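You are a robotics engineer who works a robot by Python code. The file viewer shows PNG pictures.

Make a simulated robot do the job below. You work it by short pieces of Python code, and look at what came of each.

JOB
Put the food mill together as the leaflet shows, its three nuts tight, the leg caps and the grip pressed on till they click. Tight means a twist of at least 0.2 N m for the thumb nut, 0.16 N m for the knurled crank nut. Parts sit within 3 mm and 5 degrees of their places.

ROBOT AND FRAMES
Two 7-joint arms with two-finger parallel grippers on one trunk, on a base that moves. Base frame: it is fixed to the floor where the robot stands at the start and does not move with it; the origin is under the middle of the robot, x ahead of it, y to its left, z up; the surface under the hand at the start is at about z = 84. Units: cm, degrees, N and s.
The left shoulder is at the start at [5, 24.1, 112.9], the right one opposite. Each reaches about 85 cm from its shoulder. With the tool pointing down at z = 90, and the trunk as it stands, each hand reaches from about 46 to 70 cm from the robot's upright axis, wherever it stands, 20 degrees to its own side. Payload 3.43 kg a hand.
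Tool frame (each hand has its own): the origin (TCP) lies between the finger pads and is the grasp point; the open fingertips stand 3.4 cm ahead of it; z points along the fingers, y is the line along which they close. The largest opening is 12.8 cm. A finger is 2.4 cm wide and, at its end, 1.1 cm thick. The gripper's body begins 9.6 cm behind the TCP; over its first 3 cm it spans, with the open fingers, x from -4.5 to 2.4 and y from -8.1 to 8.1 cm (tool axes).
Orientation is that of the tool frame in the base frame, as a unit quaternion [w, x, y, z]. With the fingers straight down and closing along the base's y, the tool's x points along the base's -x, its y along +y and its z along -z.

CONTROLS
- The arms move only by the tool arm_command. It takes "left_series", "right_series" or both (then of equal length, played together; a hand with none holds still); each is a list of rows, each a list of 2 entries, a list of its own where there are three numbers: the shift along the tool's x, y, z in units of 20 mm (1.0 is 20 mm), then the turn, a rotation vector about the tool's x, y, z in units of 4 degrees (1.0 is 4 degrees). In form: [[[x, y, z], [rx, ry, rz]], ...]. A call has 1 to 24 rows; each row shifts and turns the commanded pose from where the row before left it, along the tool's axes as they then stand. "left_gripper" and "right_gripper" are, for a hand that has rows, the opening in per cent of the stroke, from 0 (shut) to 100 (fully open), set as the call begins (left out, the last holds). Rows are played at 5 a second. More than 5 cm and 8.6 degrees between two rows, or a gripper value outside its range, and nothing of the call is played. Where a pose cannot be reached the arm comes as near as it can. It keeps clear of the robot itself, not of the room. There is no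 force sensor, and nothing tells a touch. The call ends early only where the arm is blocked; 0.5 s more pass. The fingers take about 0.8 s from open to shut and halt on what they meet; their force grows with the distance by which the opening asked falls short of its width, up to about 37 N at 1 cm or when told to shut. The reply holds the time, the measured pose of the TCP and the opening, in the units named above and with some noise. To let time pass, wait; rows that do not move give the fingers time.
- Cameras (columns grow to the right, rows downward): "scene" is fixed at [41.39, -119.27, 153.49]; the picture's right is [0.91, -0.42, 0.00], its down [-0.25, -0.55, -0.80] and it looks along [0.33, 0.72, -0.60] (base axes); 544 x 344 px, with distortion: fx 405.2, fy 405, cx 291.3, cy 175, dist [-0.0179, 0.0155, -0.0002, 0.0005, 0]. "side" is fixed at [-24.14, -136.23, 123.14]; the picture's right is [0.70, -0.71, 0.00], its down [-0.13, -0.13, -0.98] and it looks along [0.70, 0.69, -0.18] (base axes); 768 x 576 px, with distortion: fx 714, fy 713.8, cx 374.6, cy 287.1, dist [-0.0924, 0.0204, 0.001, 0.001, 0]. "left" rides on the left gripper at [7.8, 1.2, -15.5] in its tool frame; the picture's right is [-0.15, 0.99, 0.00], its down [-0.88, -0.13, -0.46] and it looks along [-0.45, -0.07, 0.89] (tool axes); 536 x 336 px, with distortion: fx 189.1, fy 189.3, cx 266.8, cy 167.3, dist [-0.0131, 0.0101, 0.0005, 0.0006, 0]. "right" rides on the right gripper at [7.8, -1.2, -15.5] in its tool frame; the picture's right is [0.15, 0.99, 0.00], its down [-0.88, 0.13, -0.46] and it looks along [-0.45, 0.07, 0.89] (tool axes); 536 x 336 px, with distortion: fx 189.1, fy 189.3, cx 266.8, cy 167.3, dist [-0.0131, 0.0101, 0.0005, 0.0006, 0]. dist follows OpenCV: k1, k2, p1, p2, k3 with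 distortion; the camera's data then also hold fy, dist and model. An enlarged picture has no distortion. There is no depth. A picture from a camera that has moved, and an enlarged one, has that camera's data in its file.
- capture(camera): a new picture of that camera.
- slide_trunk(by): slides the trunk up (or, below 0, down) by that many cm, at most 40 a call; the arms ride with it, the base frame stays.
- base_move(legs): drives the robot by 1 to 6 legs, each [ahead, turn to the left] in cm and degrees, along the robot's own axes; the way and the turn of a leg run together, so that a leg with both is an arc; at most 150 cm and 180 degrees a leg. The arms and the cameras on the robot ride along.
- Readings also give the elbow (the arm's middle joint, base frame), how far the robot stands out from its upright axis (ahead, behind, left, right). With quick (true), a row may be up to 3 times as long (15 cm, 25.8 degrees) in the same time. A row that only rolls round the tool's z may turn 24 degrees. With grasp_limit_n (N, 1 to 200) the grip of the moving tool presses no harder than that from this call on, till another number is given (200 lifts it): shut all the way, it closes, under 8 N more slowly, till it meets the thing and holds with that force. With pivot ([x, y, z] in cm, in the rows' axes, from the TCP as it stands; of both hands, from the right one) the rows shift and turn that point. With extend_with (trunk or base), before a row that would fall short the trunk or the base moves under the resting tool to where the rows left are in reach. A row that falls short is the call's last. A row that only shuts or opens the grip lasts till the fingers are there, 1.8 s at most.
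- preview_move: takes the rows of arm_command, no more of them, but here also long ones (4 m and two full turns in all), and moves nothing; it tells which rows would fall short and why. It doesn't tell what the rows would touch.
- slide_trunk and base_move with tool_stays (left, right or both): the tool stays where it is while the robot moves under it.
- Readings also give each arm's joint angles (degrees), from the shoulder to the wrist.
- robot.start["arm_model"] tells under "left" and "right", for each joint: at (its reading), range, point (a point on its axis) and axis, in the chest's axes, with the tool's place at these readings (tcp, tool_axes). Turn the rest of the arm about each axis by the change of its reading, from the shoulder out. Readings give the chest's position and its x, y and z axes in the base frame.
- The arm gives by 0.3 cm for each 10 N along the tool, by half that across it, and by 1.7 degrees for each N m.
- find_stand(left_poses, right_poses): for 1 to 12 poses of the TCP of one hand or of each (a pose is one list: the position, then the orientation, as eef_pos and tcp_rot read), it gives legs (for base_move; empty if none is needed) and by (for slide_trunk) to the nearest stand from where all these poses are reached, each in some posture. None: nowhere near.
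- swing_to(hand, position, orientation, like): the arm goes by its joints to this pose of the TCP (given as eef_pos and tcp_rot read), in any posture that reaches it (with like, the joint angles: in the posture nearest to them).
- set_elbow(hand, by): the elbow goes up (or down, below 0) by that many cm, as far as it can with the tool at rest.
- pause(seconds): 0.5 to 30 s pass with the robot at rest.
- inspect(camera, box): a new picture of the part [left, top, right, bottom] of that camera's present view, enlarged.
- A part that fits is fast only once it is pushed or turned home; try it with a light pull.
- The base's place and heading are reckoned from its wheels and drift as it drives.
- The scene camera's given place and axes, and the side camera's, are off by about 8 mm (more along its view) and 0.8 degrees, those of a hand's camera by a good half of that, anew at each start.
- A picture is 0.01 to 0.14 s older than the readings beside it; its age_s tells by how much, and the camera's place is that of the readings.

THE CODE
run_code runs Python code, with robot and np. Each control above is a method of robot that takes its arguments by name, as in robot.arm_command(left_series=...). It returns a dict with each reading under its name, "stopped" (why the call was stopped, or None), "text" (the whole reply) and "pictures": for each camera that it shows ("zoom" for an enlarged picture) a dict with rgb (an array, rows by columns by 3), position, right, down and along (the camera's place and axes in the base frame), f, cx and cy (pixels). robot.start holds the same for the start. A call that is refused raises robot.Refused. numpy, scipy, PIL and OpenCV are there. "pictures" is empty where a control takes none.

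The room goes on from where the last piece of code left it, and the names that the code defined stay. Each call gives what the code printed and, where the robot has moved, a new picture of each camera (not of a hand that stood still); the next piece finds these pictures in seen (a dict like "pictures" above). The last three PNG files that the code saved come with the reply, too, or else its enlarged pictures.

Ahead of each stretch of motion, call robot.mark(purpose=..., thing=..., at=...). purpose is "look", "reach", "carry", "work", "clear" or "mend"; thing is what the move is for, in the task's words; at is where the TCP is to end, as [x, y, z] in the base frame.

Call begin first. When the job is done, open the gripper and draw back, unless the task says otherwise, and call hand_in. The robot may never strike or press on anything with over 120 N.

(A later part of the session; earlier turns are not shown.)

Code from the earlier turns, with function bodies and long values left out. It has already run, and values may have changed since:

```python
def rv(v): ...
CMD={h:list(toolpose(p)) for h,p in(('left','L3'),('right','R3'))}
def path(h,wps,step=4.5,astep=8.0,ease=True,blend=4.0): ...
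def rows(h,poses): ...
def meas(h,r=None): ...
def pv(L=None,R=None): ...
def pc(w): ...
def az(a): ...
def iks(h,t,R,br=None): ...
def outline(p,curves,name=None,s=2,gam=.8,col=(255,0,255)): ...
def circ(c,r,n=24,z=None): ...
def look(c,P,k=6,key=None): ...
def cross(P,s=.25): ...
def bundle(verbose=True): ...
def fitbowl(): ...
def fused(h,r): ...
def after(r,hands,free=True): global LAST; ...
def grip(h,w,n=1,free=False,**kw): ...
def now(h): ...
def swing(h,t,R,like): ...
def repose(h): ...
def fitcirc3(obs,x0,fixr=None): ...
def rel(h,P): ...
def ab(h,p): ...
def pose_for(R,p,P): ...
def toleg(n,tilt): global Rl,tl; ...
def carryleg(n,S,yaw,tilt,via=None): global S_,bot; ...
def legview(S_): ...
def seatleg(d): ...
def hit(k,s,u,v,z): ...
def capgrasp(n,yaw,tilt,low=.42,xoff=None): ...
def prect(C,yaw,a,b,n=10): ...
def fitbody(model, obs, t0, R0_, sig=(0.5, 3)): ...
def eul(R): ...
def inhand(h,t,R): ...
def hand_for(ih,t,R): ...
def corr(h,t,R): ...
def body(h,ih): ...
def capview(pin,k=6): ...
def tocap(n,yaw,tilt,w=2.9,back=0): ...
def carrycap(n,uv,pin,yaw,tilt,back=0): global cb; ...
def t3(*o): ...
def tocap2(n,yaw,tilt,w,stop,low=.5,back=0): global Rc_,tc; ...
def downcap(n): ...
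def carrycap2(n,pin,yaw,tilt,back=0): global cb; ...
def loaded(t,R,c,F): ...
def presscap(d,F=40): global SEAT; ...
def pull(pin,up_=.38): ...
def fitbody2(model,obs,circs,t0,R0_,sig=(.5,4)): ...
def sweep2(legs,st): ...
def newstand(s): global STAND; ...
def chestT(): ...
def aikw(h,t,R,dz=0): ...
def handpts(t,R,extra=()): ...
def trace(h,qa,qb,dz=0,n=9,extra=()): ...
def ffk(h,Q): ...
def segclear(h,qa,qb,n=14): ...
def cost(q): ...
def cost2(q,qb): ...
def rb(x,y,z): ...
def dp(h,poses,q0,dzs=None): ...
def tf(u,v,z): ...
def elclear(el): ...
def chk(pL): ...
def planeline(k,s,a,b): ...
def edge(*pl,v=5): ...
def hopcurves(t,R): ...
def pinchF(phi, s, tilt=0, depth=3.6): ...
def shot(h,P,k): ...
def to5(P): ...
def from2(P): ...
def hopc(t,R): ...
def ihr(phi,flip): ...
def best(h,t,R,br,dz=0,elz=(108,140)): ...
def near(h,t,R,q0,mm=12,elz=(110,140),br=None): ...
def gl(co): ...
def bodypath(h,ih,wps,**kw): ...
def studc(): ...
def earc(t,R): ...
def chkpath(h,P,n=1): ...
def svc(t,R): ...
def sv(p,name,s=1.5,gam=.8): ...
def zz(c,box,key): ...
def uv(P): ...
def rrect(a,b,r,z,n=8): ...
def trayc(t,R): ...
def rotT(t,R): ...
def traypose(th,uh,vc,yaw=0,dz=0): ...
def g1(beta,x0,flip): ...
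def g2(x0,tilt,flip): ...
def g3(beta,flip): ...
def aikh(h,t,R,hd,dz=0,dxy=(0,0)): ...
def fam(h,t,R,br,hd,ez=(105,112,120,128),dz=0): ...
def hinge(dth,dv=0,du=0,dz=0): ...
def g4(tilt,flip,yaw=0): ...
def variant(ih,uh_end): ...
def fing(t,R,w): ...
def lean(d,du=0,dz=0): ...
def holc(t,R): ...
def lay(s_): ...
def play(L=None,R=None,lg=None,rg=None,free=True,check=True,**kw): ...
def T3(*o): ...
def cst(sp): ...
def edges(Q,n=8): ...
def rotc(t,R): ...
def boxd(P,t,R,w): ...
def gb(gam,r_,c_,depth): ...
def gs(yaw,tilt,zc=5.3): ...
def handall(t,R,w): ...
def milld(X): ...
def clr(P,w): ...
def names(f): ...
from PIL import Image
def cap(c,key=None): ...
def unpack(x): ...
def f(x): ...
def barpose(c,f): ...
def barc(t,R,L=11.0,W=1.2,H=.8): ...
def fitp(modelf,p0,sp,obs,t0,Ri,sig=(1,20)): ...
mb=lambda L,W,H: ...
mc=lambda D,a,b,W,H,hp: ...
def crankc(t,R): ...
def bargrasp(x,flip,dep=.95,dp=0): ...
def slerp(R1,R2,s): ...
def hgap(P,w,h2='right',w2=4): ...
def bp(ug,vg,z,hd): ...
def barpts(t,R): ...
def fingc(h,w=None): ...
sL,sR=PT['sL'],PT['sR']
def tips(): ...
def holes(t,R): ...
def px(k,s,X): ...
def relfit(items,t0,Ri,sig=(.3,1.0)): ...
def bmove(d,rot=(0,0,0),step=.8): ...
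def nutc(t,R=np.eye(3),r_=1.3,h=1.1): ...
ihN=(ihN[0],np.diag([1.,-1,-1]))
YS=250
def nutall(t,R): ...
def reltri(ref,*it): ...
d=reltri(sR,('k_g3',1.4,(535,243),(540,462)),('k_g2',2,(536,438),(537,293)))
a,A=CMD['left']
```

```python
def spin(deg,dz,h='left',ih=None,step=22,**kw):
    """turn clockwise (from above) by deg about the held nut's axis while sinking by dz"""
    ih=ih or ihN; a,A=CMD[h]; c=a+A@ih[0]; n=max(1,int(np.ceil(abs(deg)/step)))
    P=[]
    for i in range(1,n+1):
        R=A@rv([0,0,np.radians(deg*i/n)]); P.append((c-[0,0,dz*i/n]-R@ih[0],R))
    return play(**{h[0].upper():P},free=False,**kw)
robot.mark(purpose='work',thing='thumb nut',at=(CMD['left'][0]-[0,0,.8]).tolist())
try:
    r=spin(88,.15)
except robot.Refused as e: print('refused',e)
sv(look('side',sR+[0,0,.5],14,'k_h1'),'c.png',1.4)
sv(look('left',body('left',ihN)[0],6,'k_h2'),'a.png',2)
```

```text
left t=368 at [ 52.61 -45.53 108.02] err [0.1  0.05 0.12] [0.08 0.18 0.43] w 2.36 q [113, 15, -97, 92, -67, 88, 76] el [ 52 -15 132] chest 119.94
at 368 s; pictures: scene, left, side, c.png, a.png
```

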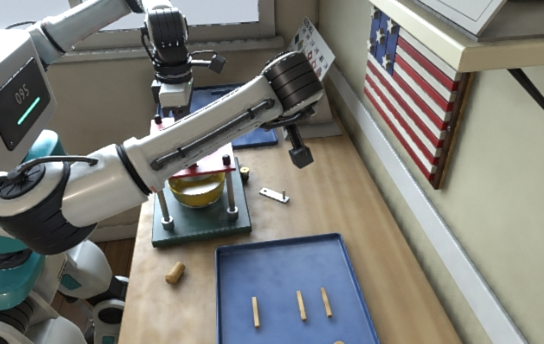

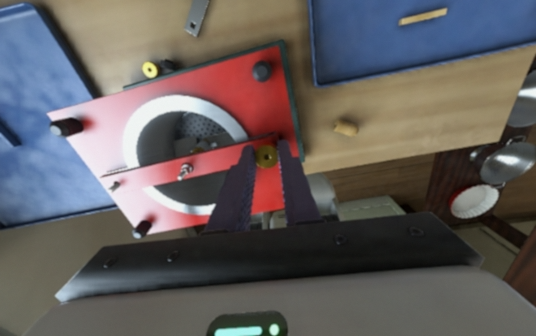

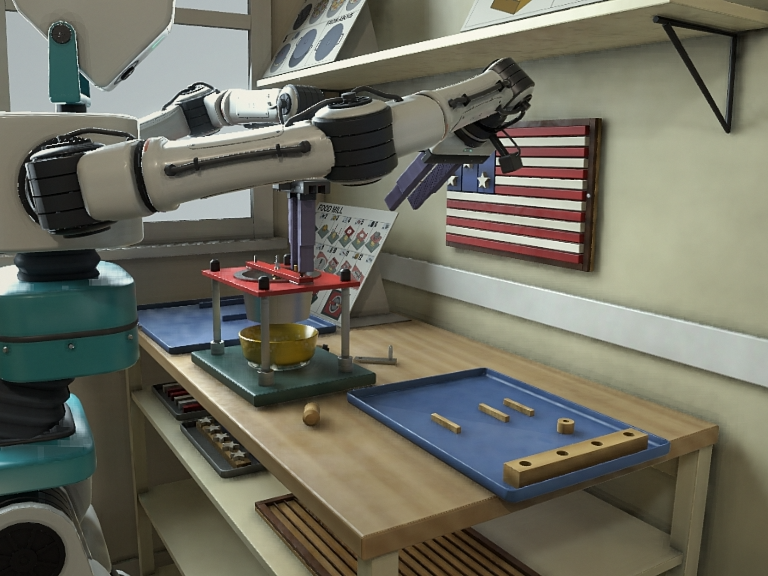

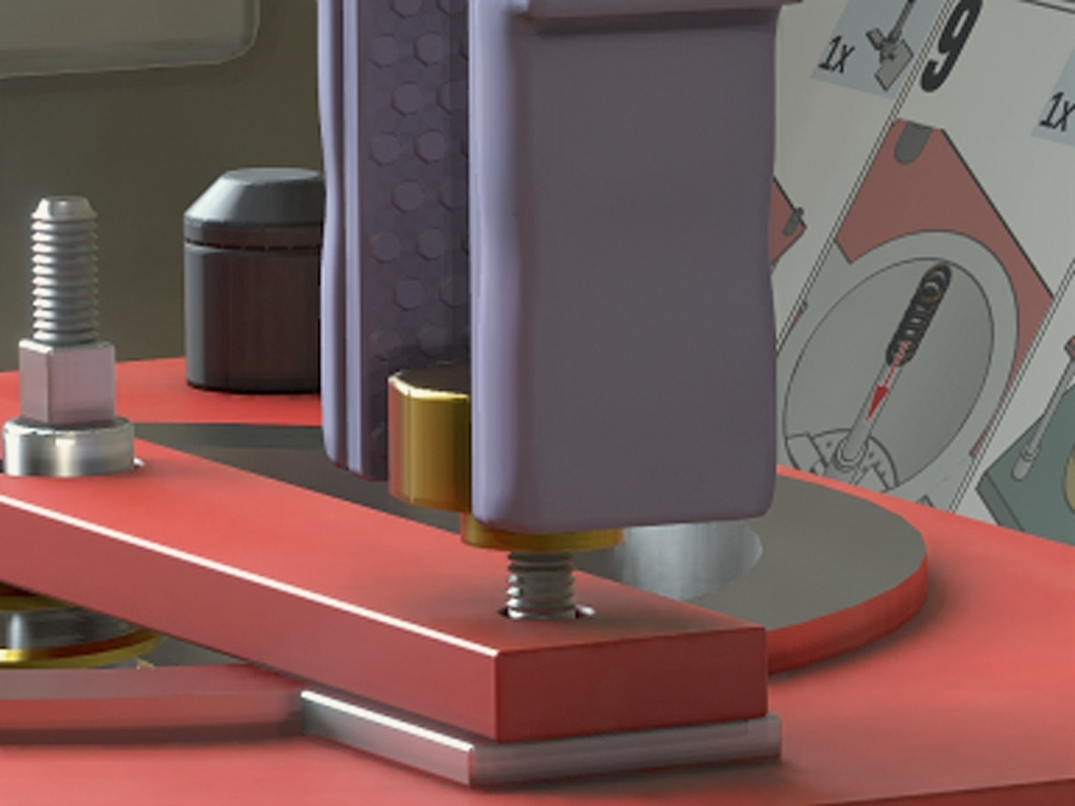

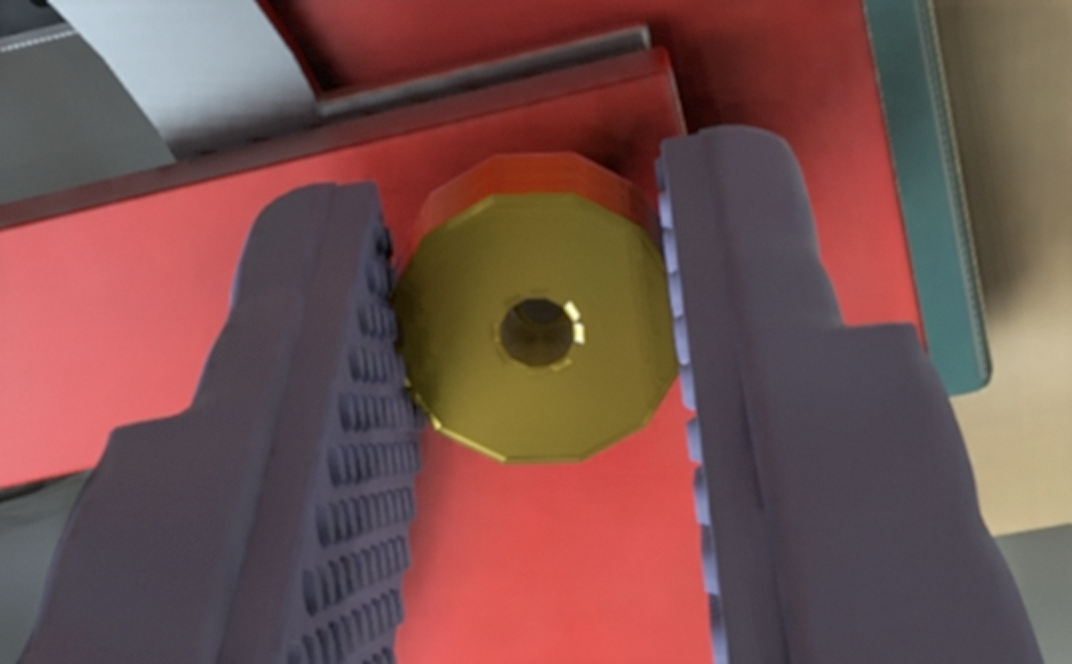

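```python
r=spin(88,.22)
sv(look('side',sR+[0,0,.5],14,'k_h3'),'c.png',1.4)
sv(look('left',body('left',ihN)[0],6,'k_h4'),'a.png',2)
```

```text
left t=369 at [ 52.49 -45.53 107.74] err [0.1  0.1  0.06] [ 0.03 -0.12  0.25] w 2.36 q [106, 15, -89, 93, -74, 94, -10] el [ 54 -15 129] chest 119.74
at 369 s; pictures: scene, left, side, c.png, a.png
```

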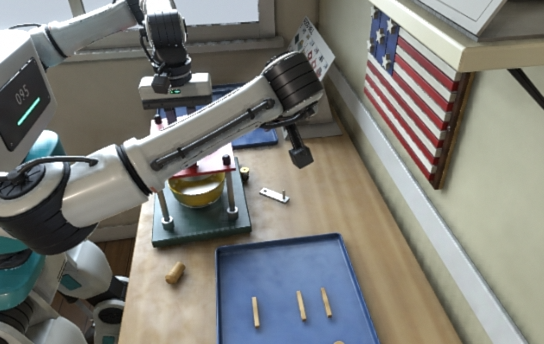

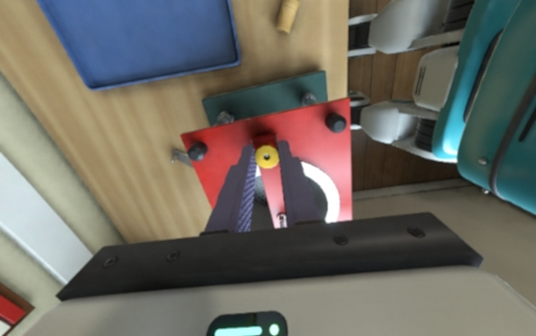

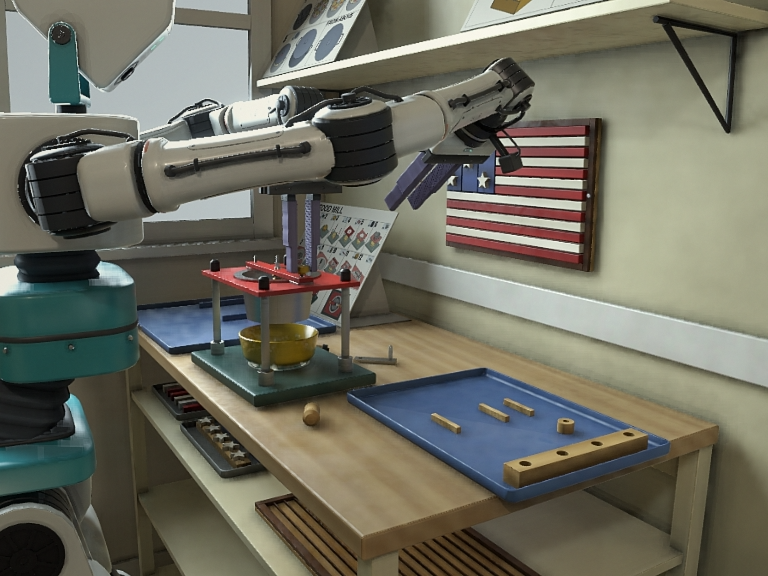

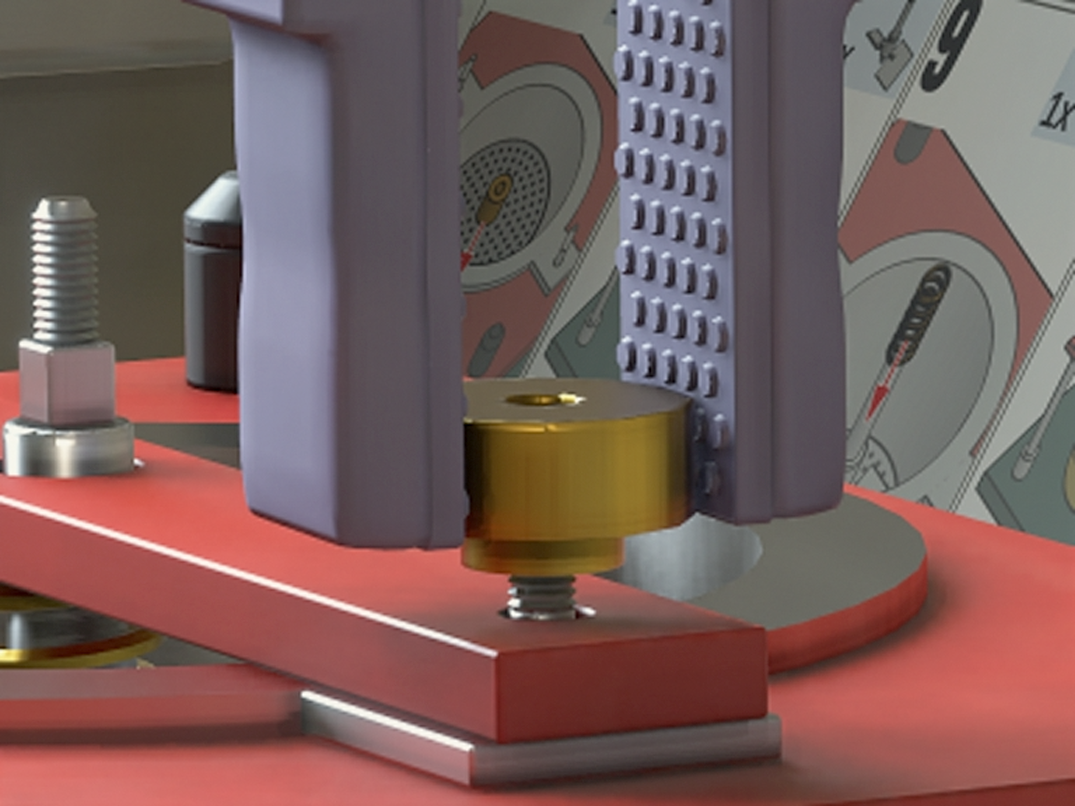

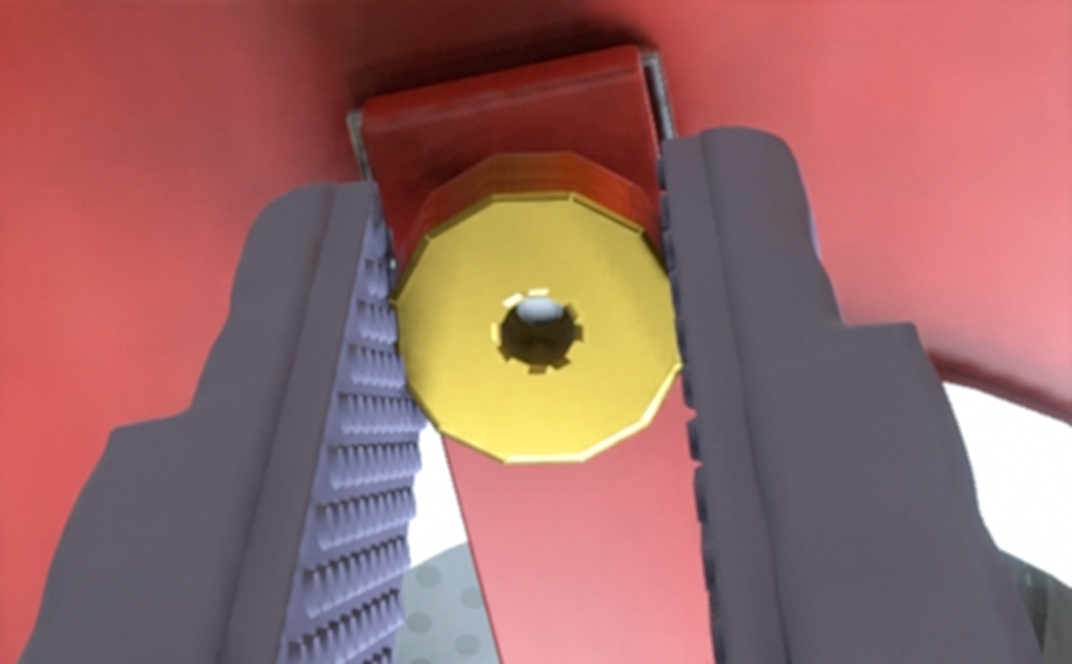

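```python
r=spin(44,.25)
sv(look('side',sR+[0,0,.5],14,'k_h5'),'c.png',1.4)
sv(look('left',body('left',ihN)[0],6,'k_h6'),'a.png',2)
```

```text
left t=370 at [ 52.44 -45.57 107.53] err [0.1  0.01 0.1 ] [-0.09 -0.03  0.26] w 2.36 q [104, 15, -86, 93, -76, 96, -53] el [ 54 -16 128] chest 119.75
at 370 s; pictures: scene, left, side, c.png, a.png
```

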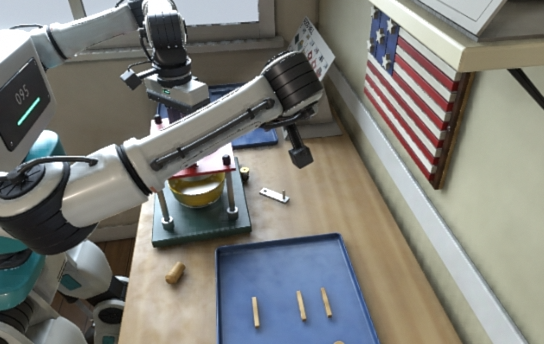

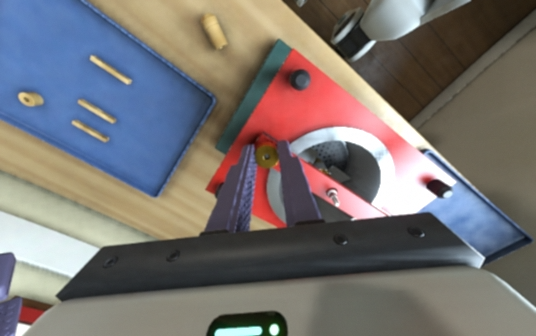

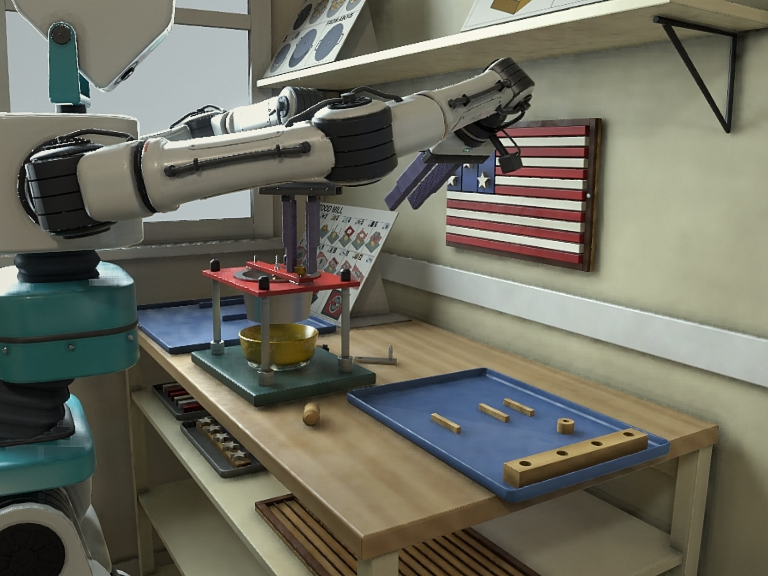

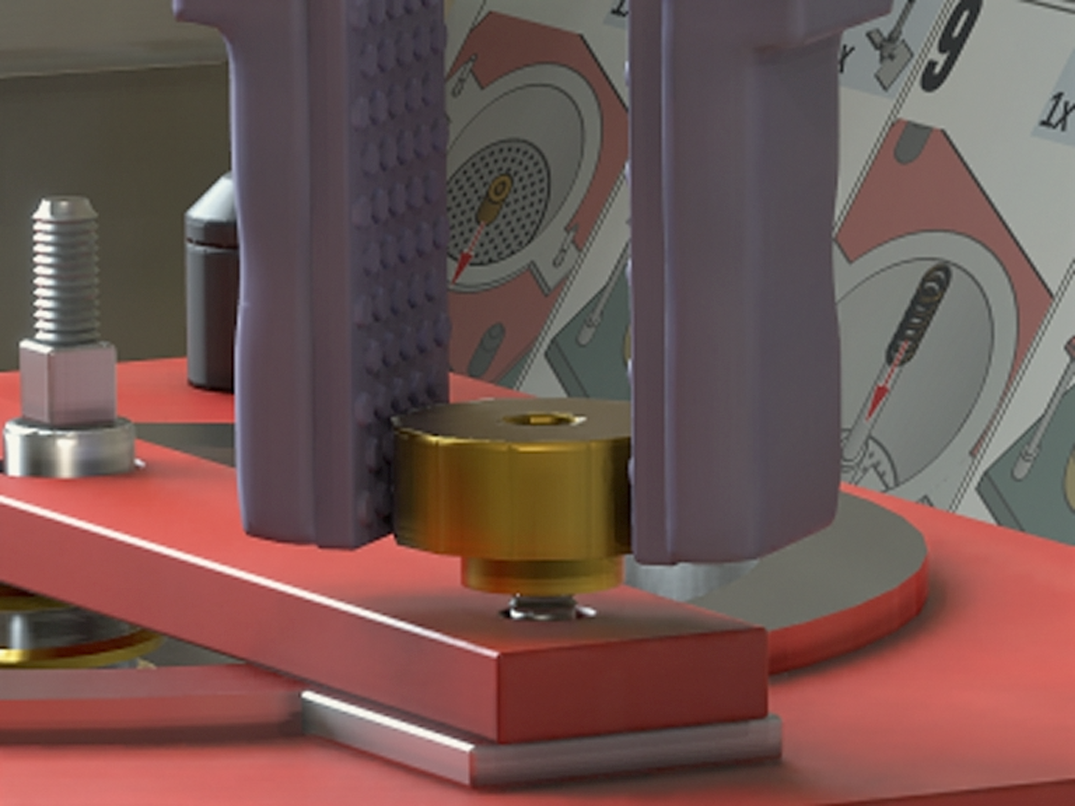

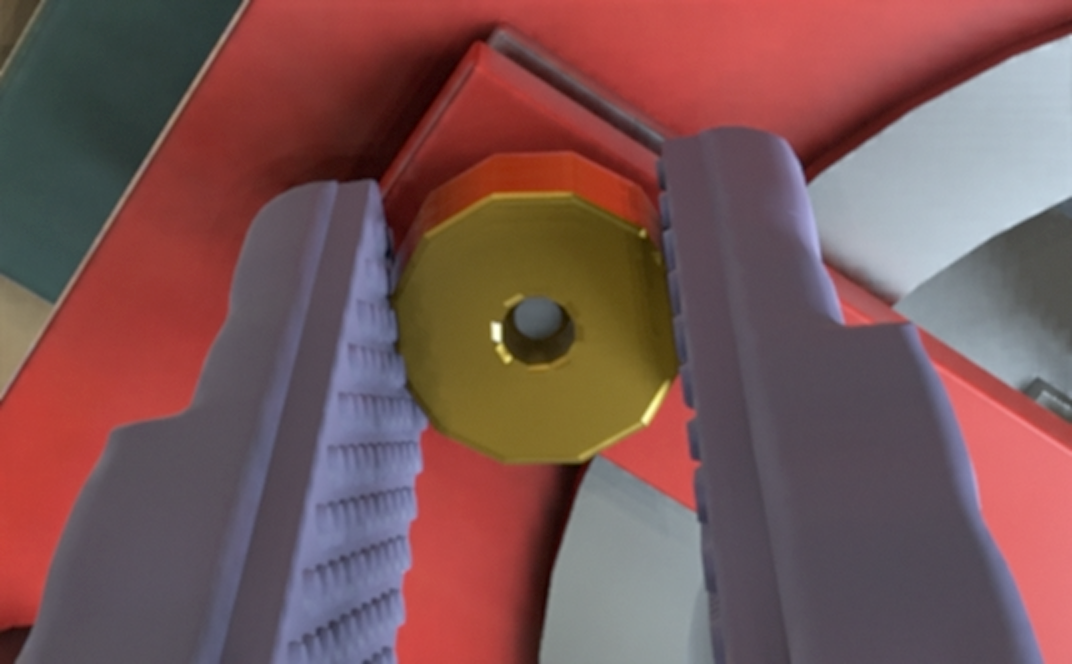

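```python
r=spin(110,.08)
sv(look('side',sR+[0,0,.5],14,'k_h7'),'c.png',1.4)
sv(look('left',body('left',ihN)[0],6,'k_h8'),'a.png',2)
```

```text
left t=372 at [ 52.47 -45.43 107.47] err [0.05 0.02 0.12] [ 0.08  0.15 -0.29] w 2.36 q [98, 14, -80, 93, -81, 102, -163] el [ 54 -16 125] chest 119.85
at 372 s; pictures: scene, left, side, c.png, a.png
```

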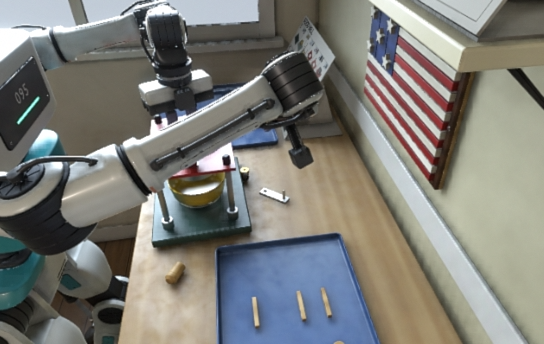

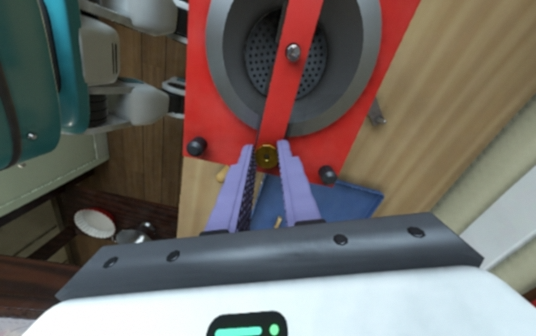

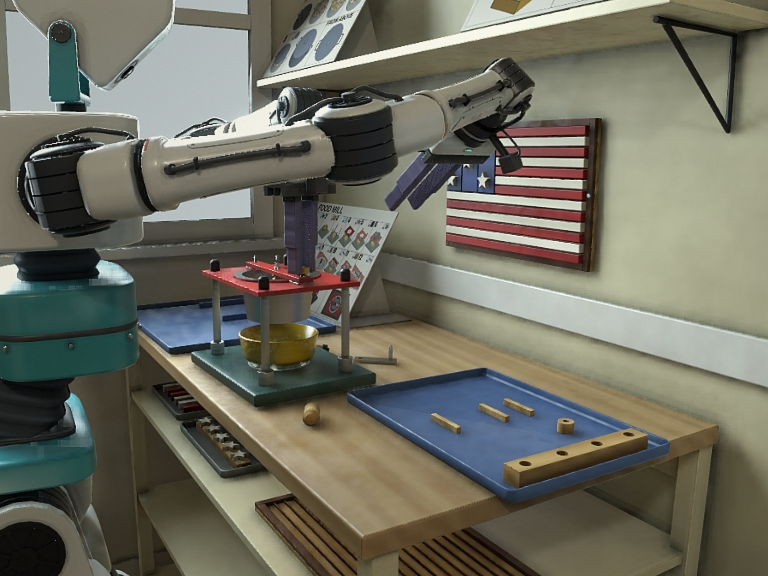

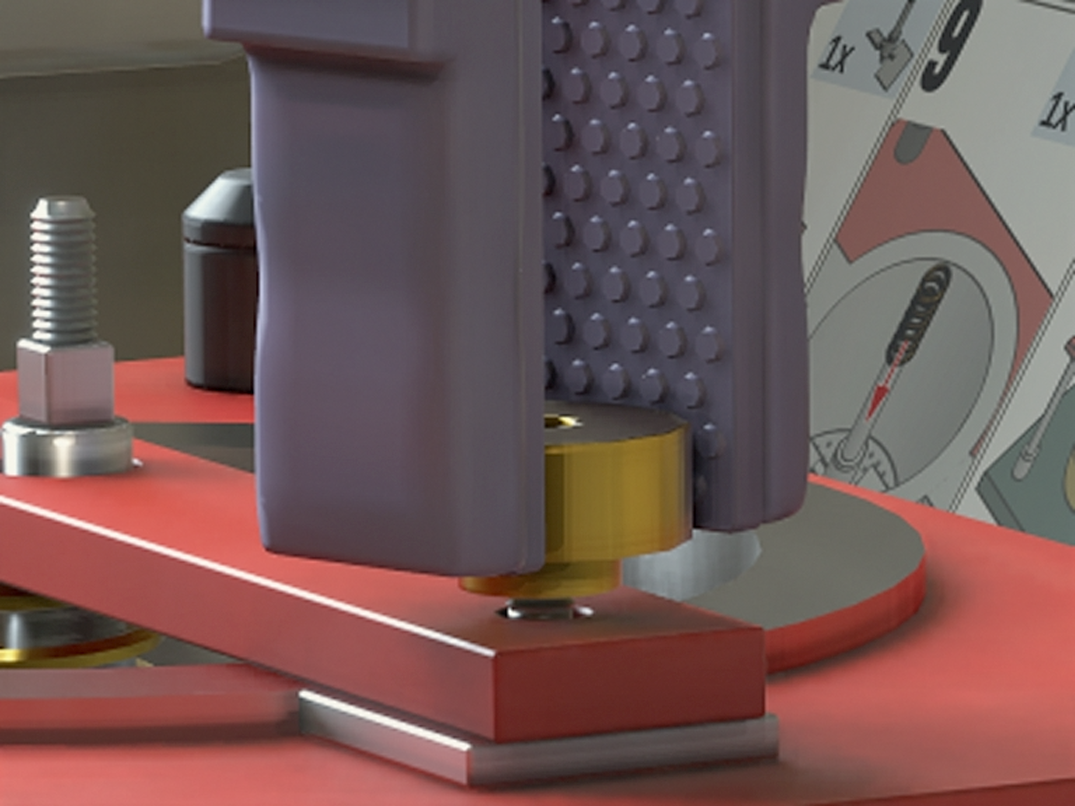

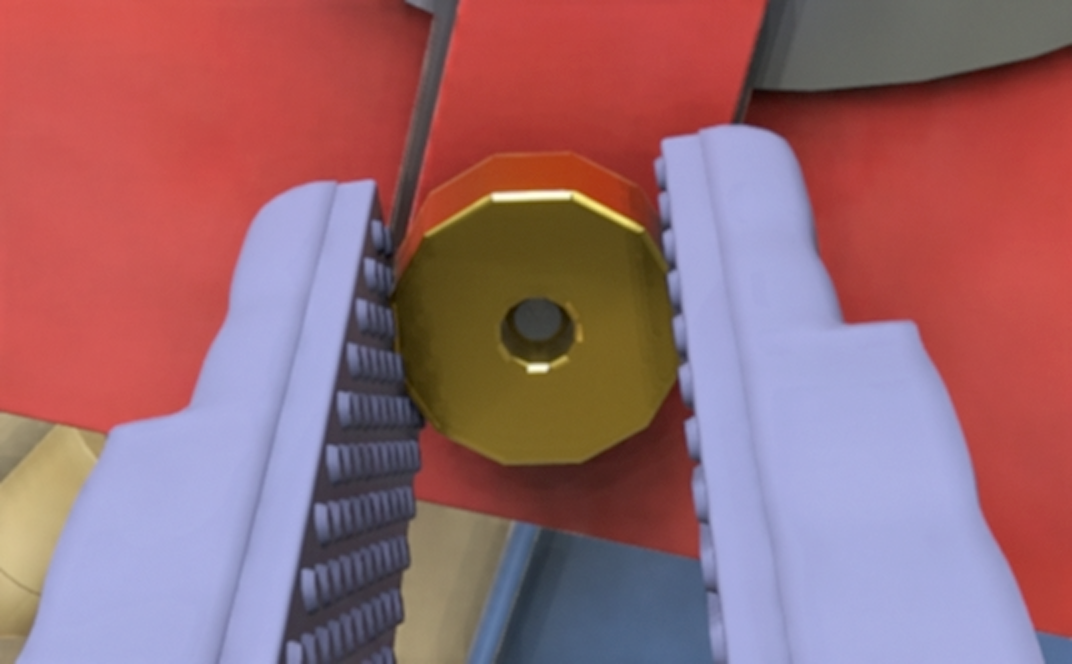

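```python
ih0=(np.array([0,0,2.5]),np.diag([1.,-1,-1]))
def rewind(deg,wopen,shift=(0,0,0),h='left',F=20):
    a,A=CMD[h]; n=int(np.ceil(deg/23.9)); s=np.array(shift,float)
    P=[(a+s*.5,A),(a+s,A)]+[(a+s,A@rv([0,0,-np.radians(deg*i/n)])) for i in range(1,n+1)]
    r=play(**{h[0].upper():P,h[0]+'g':pc(wopen)},free=False)
    return grip(h,0,grasp_limit_n=F)
a,A=CMD['left']; c=a+A@ihN[0]
r=rewind(330,3.4,shift=[c[0]-a[0]+.04,c[1]-a[1]+.02,.15])
sv(look('left',now('left')[0]-[0,0,2.5],6,'k_i1'),'a.png',2)
r=spin(330,.1,ih=ih0,step=23.9)
sv(look('side',sR+[0,0,.5],14,'k_i2'),'c.png',1.4)
sv(look('left',now('left')[0]-[0,0,2.5],6,'k_i3'),'b.png',2)
```

```text
left t=375 at [ 52.48 -45.58 107.53] err [ 0.02 -0.06  0.03] [-0.   -0.2   0.35] w 3.37 q [123, 13, -109, 93, -58, 79, 160] el [ 50 -16 136] chest 119.72 
left t=376 at [ 52.5  -45.57 107.57] err [ 0.04 -0.04  0.07] [ 0.02 -0.17  0.25] w 2.48 q [123, 13, -109, 93, -58, 79, 160] el [ 51 -16 136] chest 119.73 
left t=380 at [ 52.53 -45.66 107.43] err [ 0.07 -0.14  0.03] [ 0.03 -0.09 -0.3 ] w 2.34 q [99, 14, -80, 93, -81, 102, -163] el [ 54 -16 125] chest 119.67
at 380 s; pictures: scene, side, a.png, c.png, b.png
```

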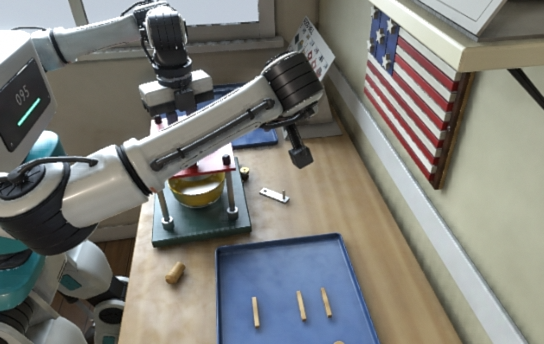

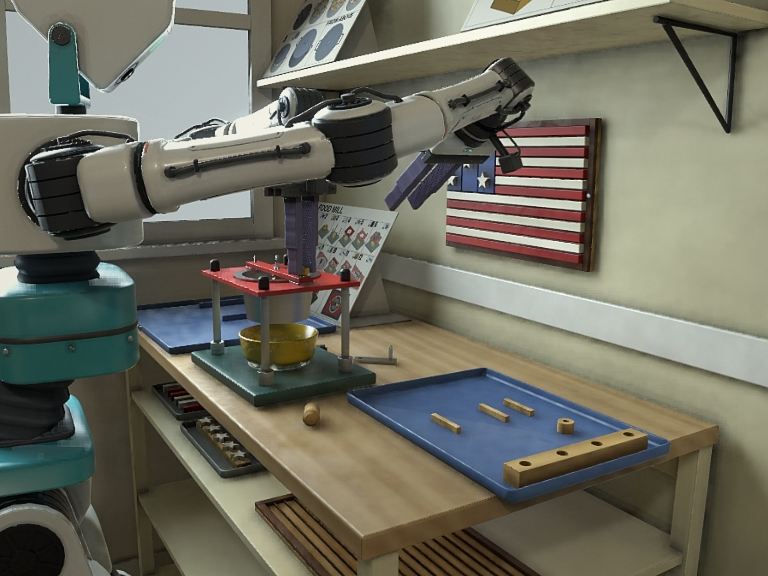

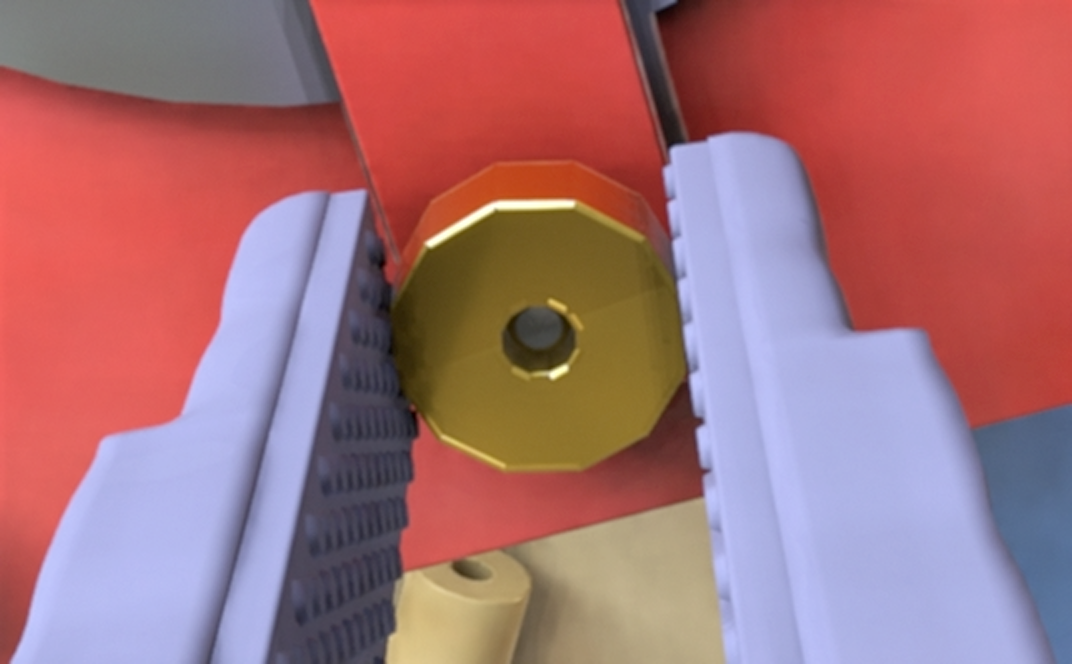

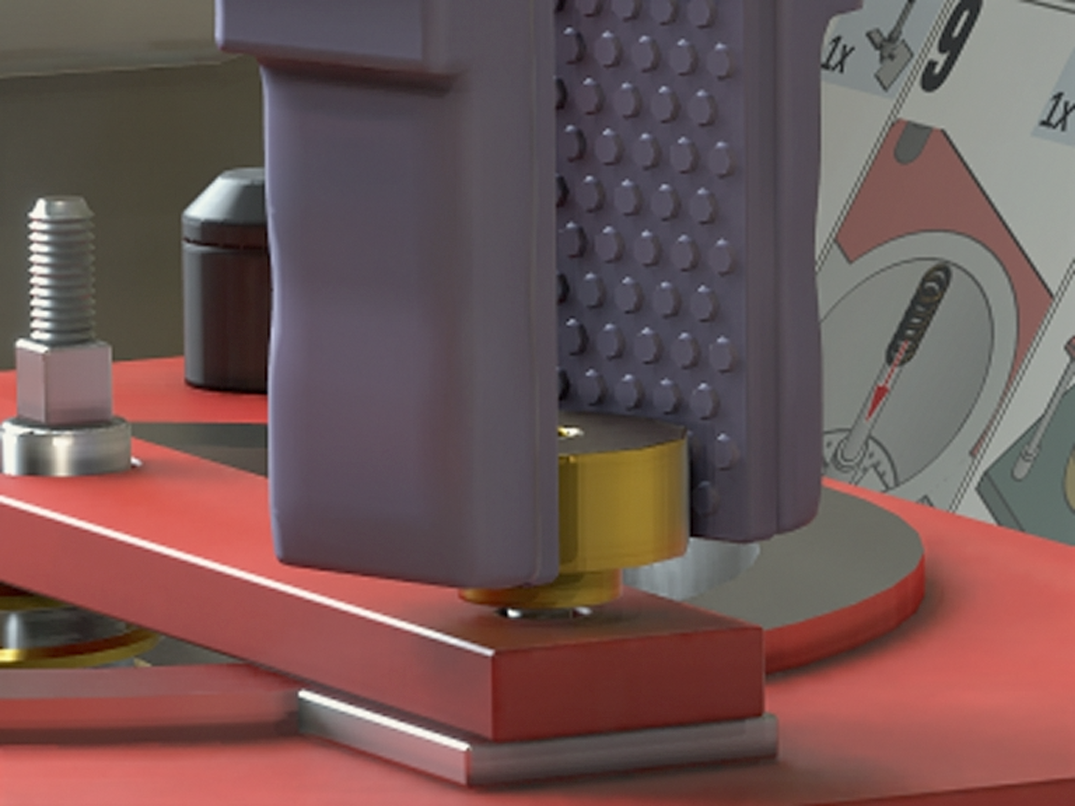

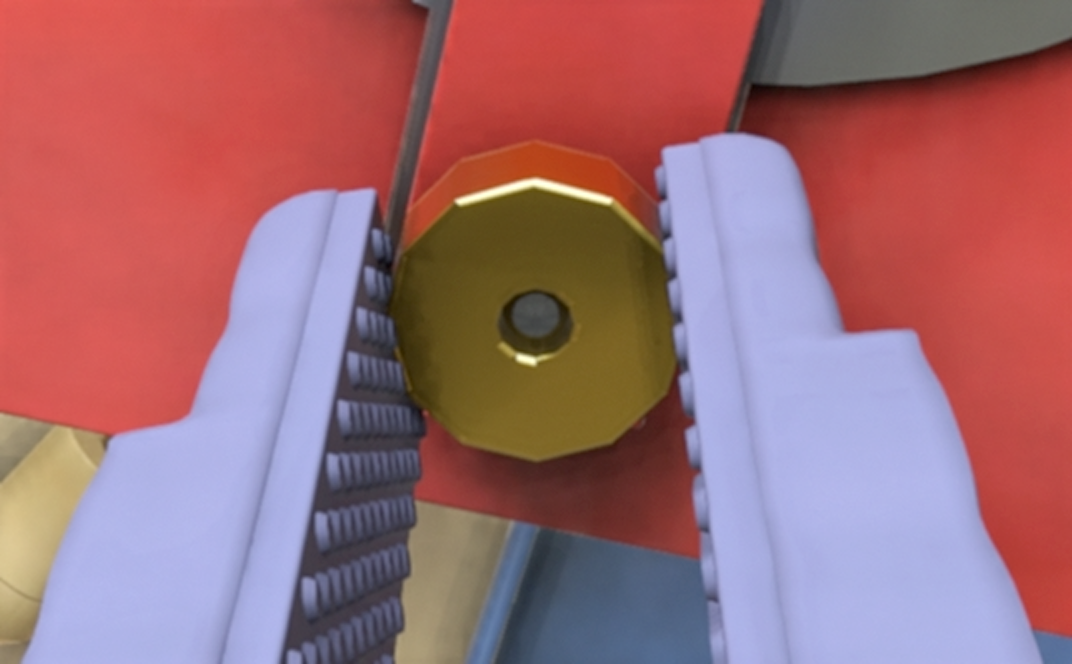

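```python
def rewind(deg,wopen,shift=(0,0,0),h='left',F=20):
    a,A=CMD[h]; n=int(np.ceil(deg/23.9)); s=np.array(shift,float)
    P=[(a+s*.5,A),(a+s,A)]+[(a+s,A@rv([0,0,-np.radians(deg*i/n)])) for i in range(1,n+1)]
    r=play(**{h[0].upper():P,h[0]+'g':pc(wopen)},free=False)
    return grip(h,0,n=2,grasp_limit_n=F)
r=rewind(330,3.2,shift=[-.03,.05,0],F=24)
sv(look('left',now('left')[0]-[0,0,2.5],6,'k_i4'),'a.png',2)
r=spin(330,.1,ih=ih0,step=23.9)
sv(look('side',sR+[0,0,.5],14,'k_i5'),'c.png',1.4)
sv(look('left',now('left')[0]-[0,0,2.5],6,'k_i6'),'b.png',2)
```

```text
left t=384 at [ 52.52 -45.54 107.35] err [ 0.1  -0.07 -0.05] [ 0.02 -0.19  0.21] w 3.15 q [121, 13, -108, 93, -60, 80, 160] el [ 51 -16 135] chest 119.89 
left t=385 at [ 52.53 -45.54 107.35] err [ 0.1  -0.06 -0.05] [ 0.02 -0.19  0.32] w 2.46 q [121, 13, -108, 93, -60, 80, 160] el [ 51 -16 135] chest 119.89 
left t=388 at [ 52.5  -45.58 107.25] err [ 0.07 -0.1  -0.05] [ 0.13  0.12 -0.15] w 2.45 q [99, 14, -80, 93, -81, 102, -163] el [ 54 -16 124] chest 119.65
at 388 s; pictures: scene, side, a.png, c.png, b.png
```

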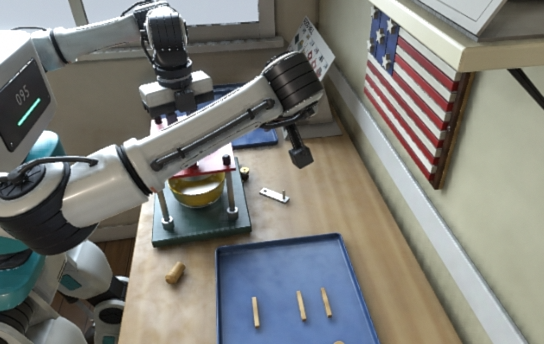

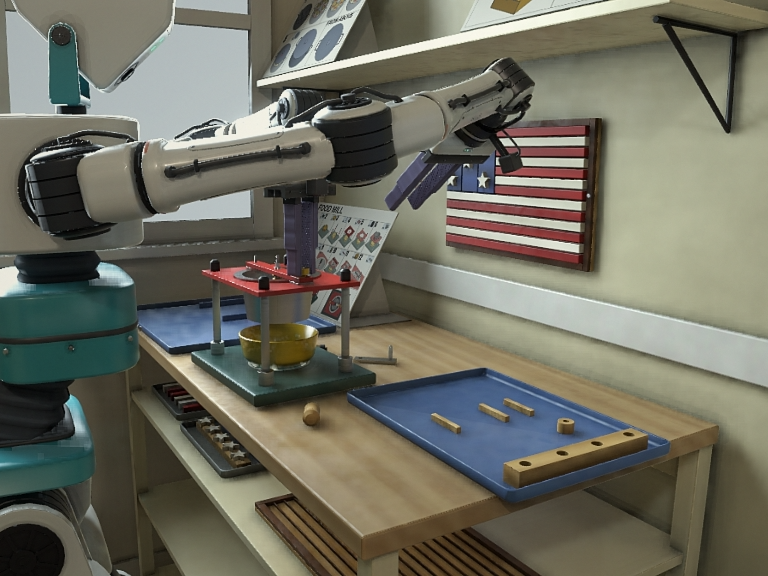

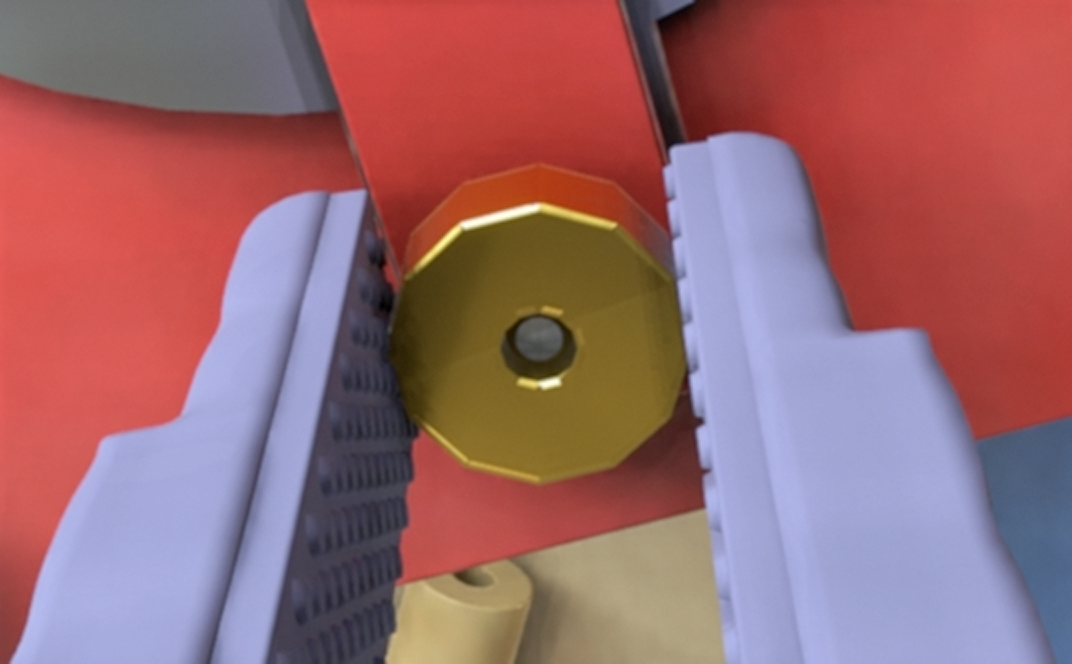

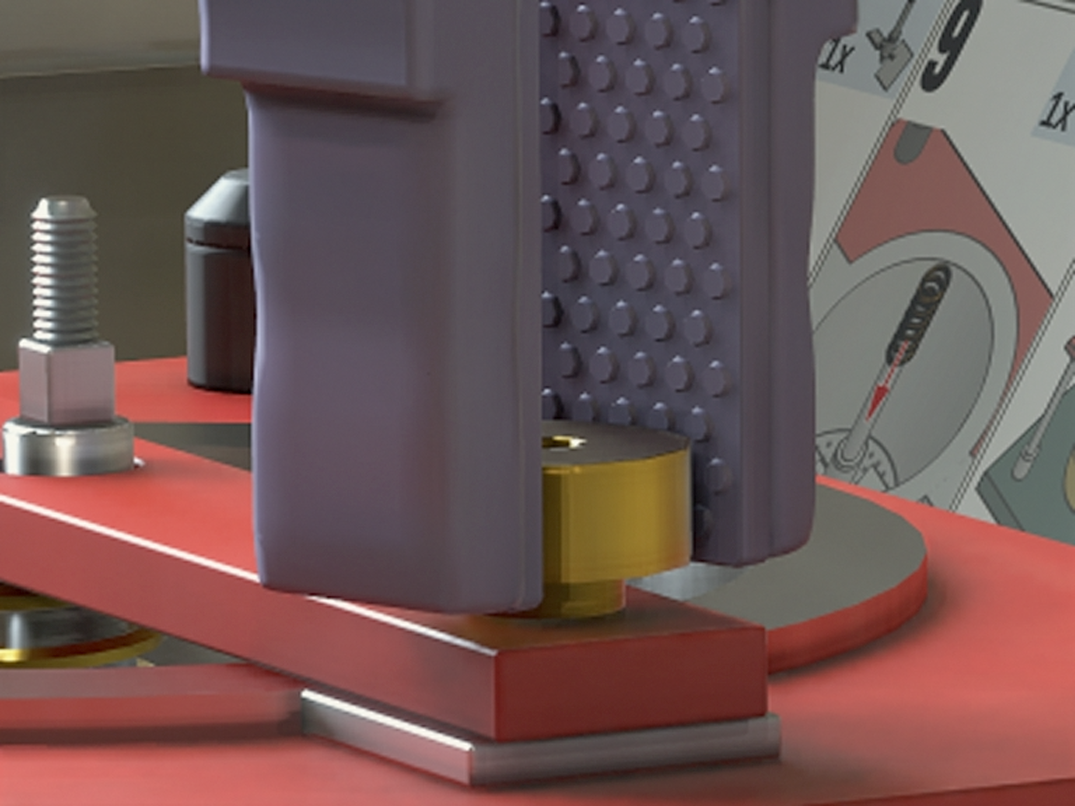

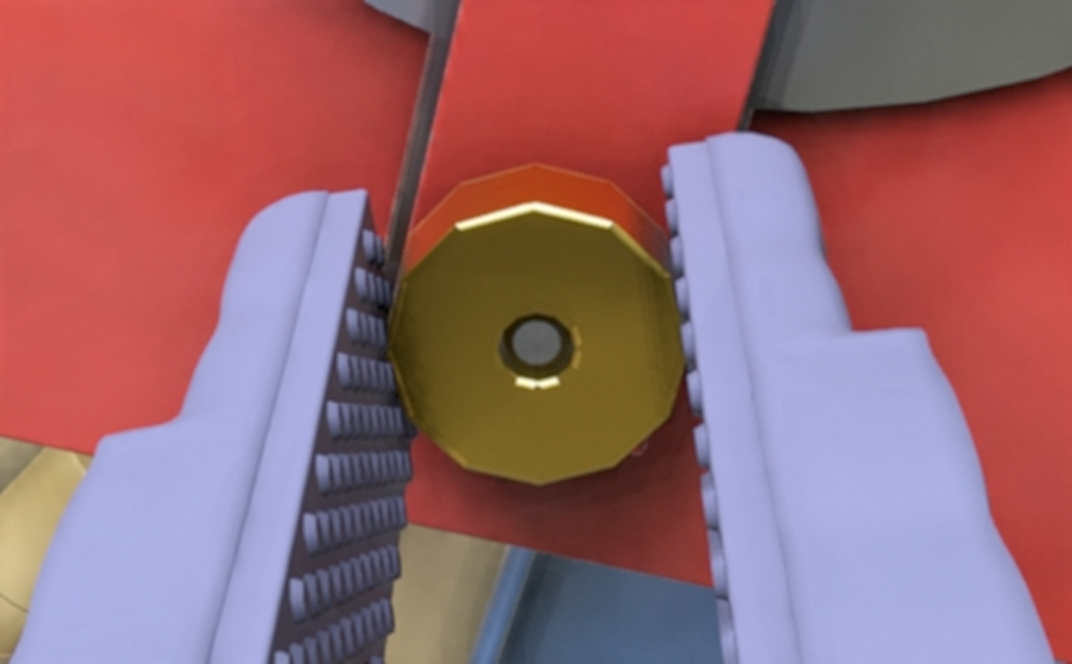

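```python
r=rewind(300,3.2,shift=[0,0,.12],F=24)
LB=[268-45,156-28,268+45,156+28]
def nutpic(key): 
    p=zz('left',LB,key); return (255*(p['rgb']/255.)**.7).astype(np.uint8)
ims=[nutpic('k_j0')]
r=spin(95,.03,ih=ih0,step=23.9); ims.append(nutpic('k_j1'))
sv(look('side',sR+[0,0,.5],14,'k_j2'),'c.png',1.4)
Image.fromarray(np.hstack(ims)).resize((1608,504)).save('a.png')
```

```text
left t=392 at [ 52.57 -45.51 107.44] err [ 0.15 -0.04  0.02] [ 0.06 -0.08  0.22] w 3.17 q [118, 14, -104, 93, -63, 83, 132] el [ 51 -15 134] chest 120.01 
left t=393 at [ 52.57 -45.53 107.41] err [ 0.14 -0.06 -0.01] [ 0.06 -0.05  0.35] w 2.34 q [118, 14, -104, 93, -63, 83, 132] el [ 51 -15 134] chest 120.01 
left t=394 at [ 52.49 -45.55 107.44] err [ 0.06 -0.07  0.05] [ 0.07 -0.05  0.18] w 2.34 q [109, 15, -93, 93, -72, 91, 40] el [ 53 -16 129] chest 120.01
at 394 s; pictures: scene, left, side, c.png, a.png
```

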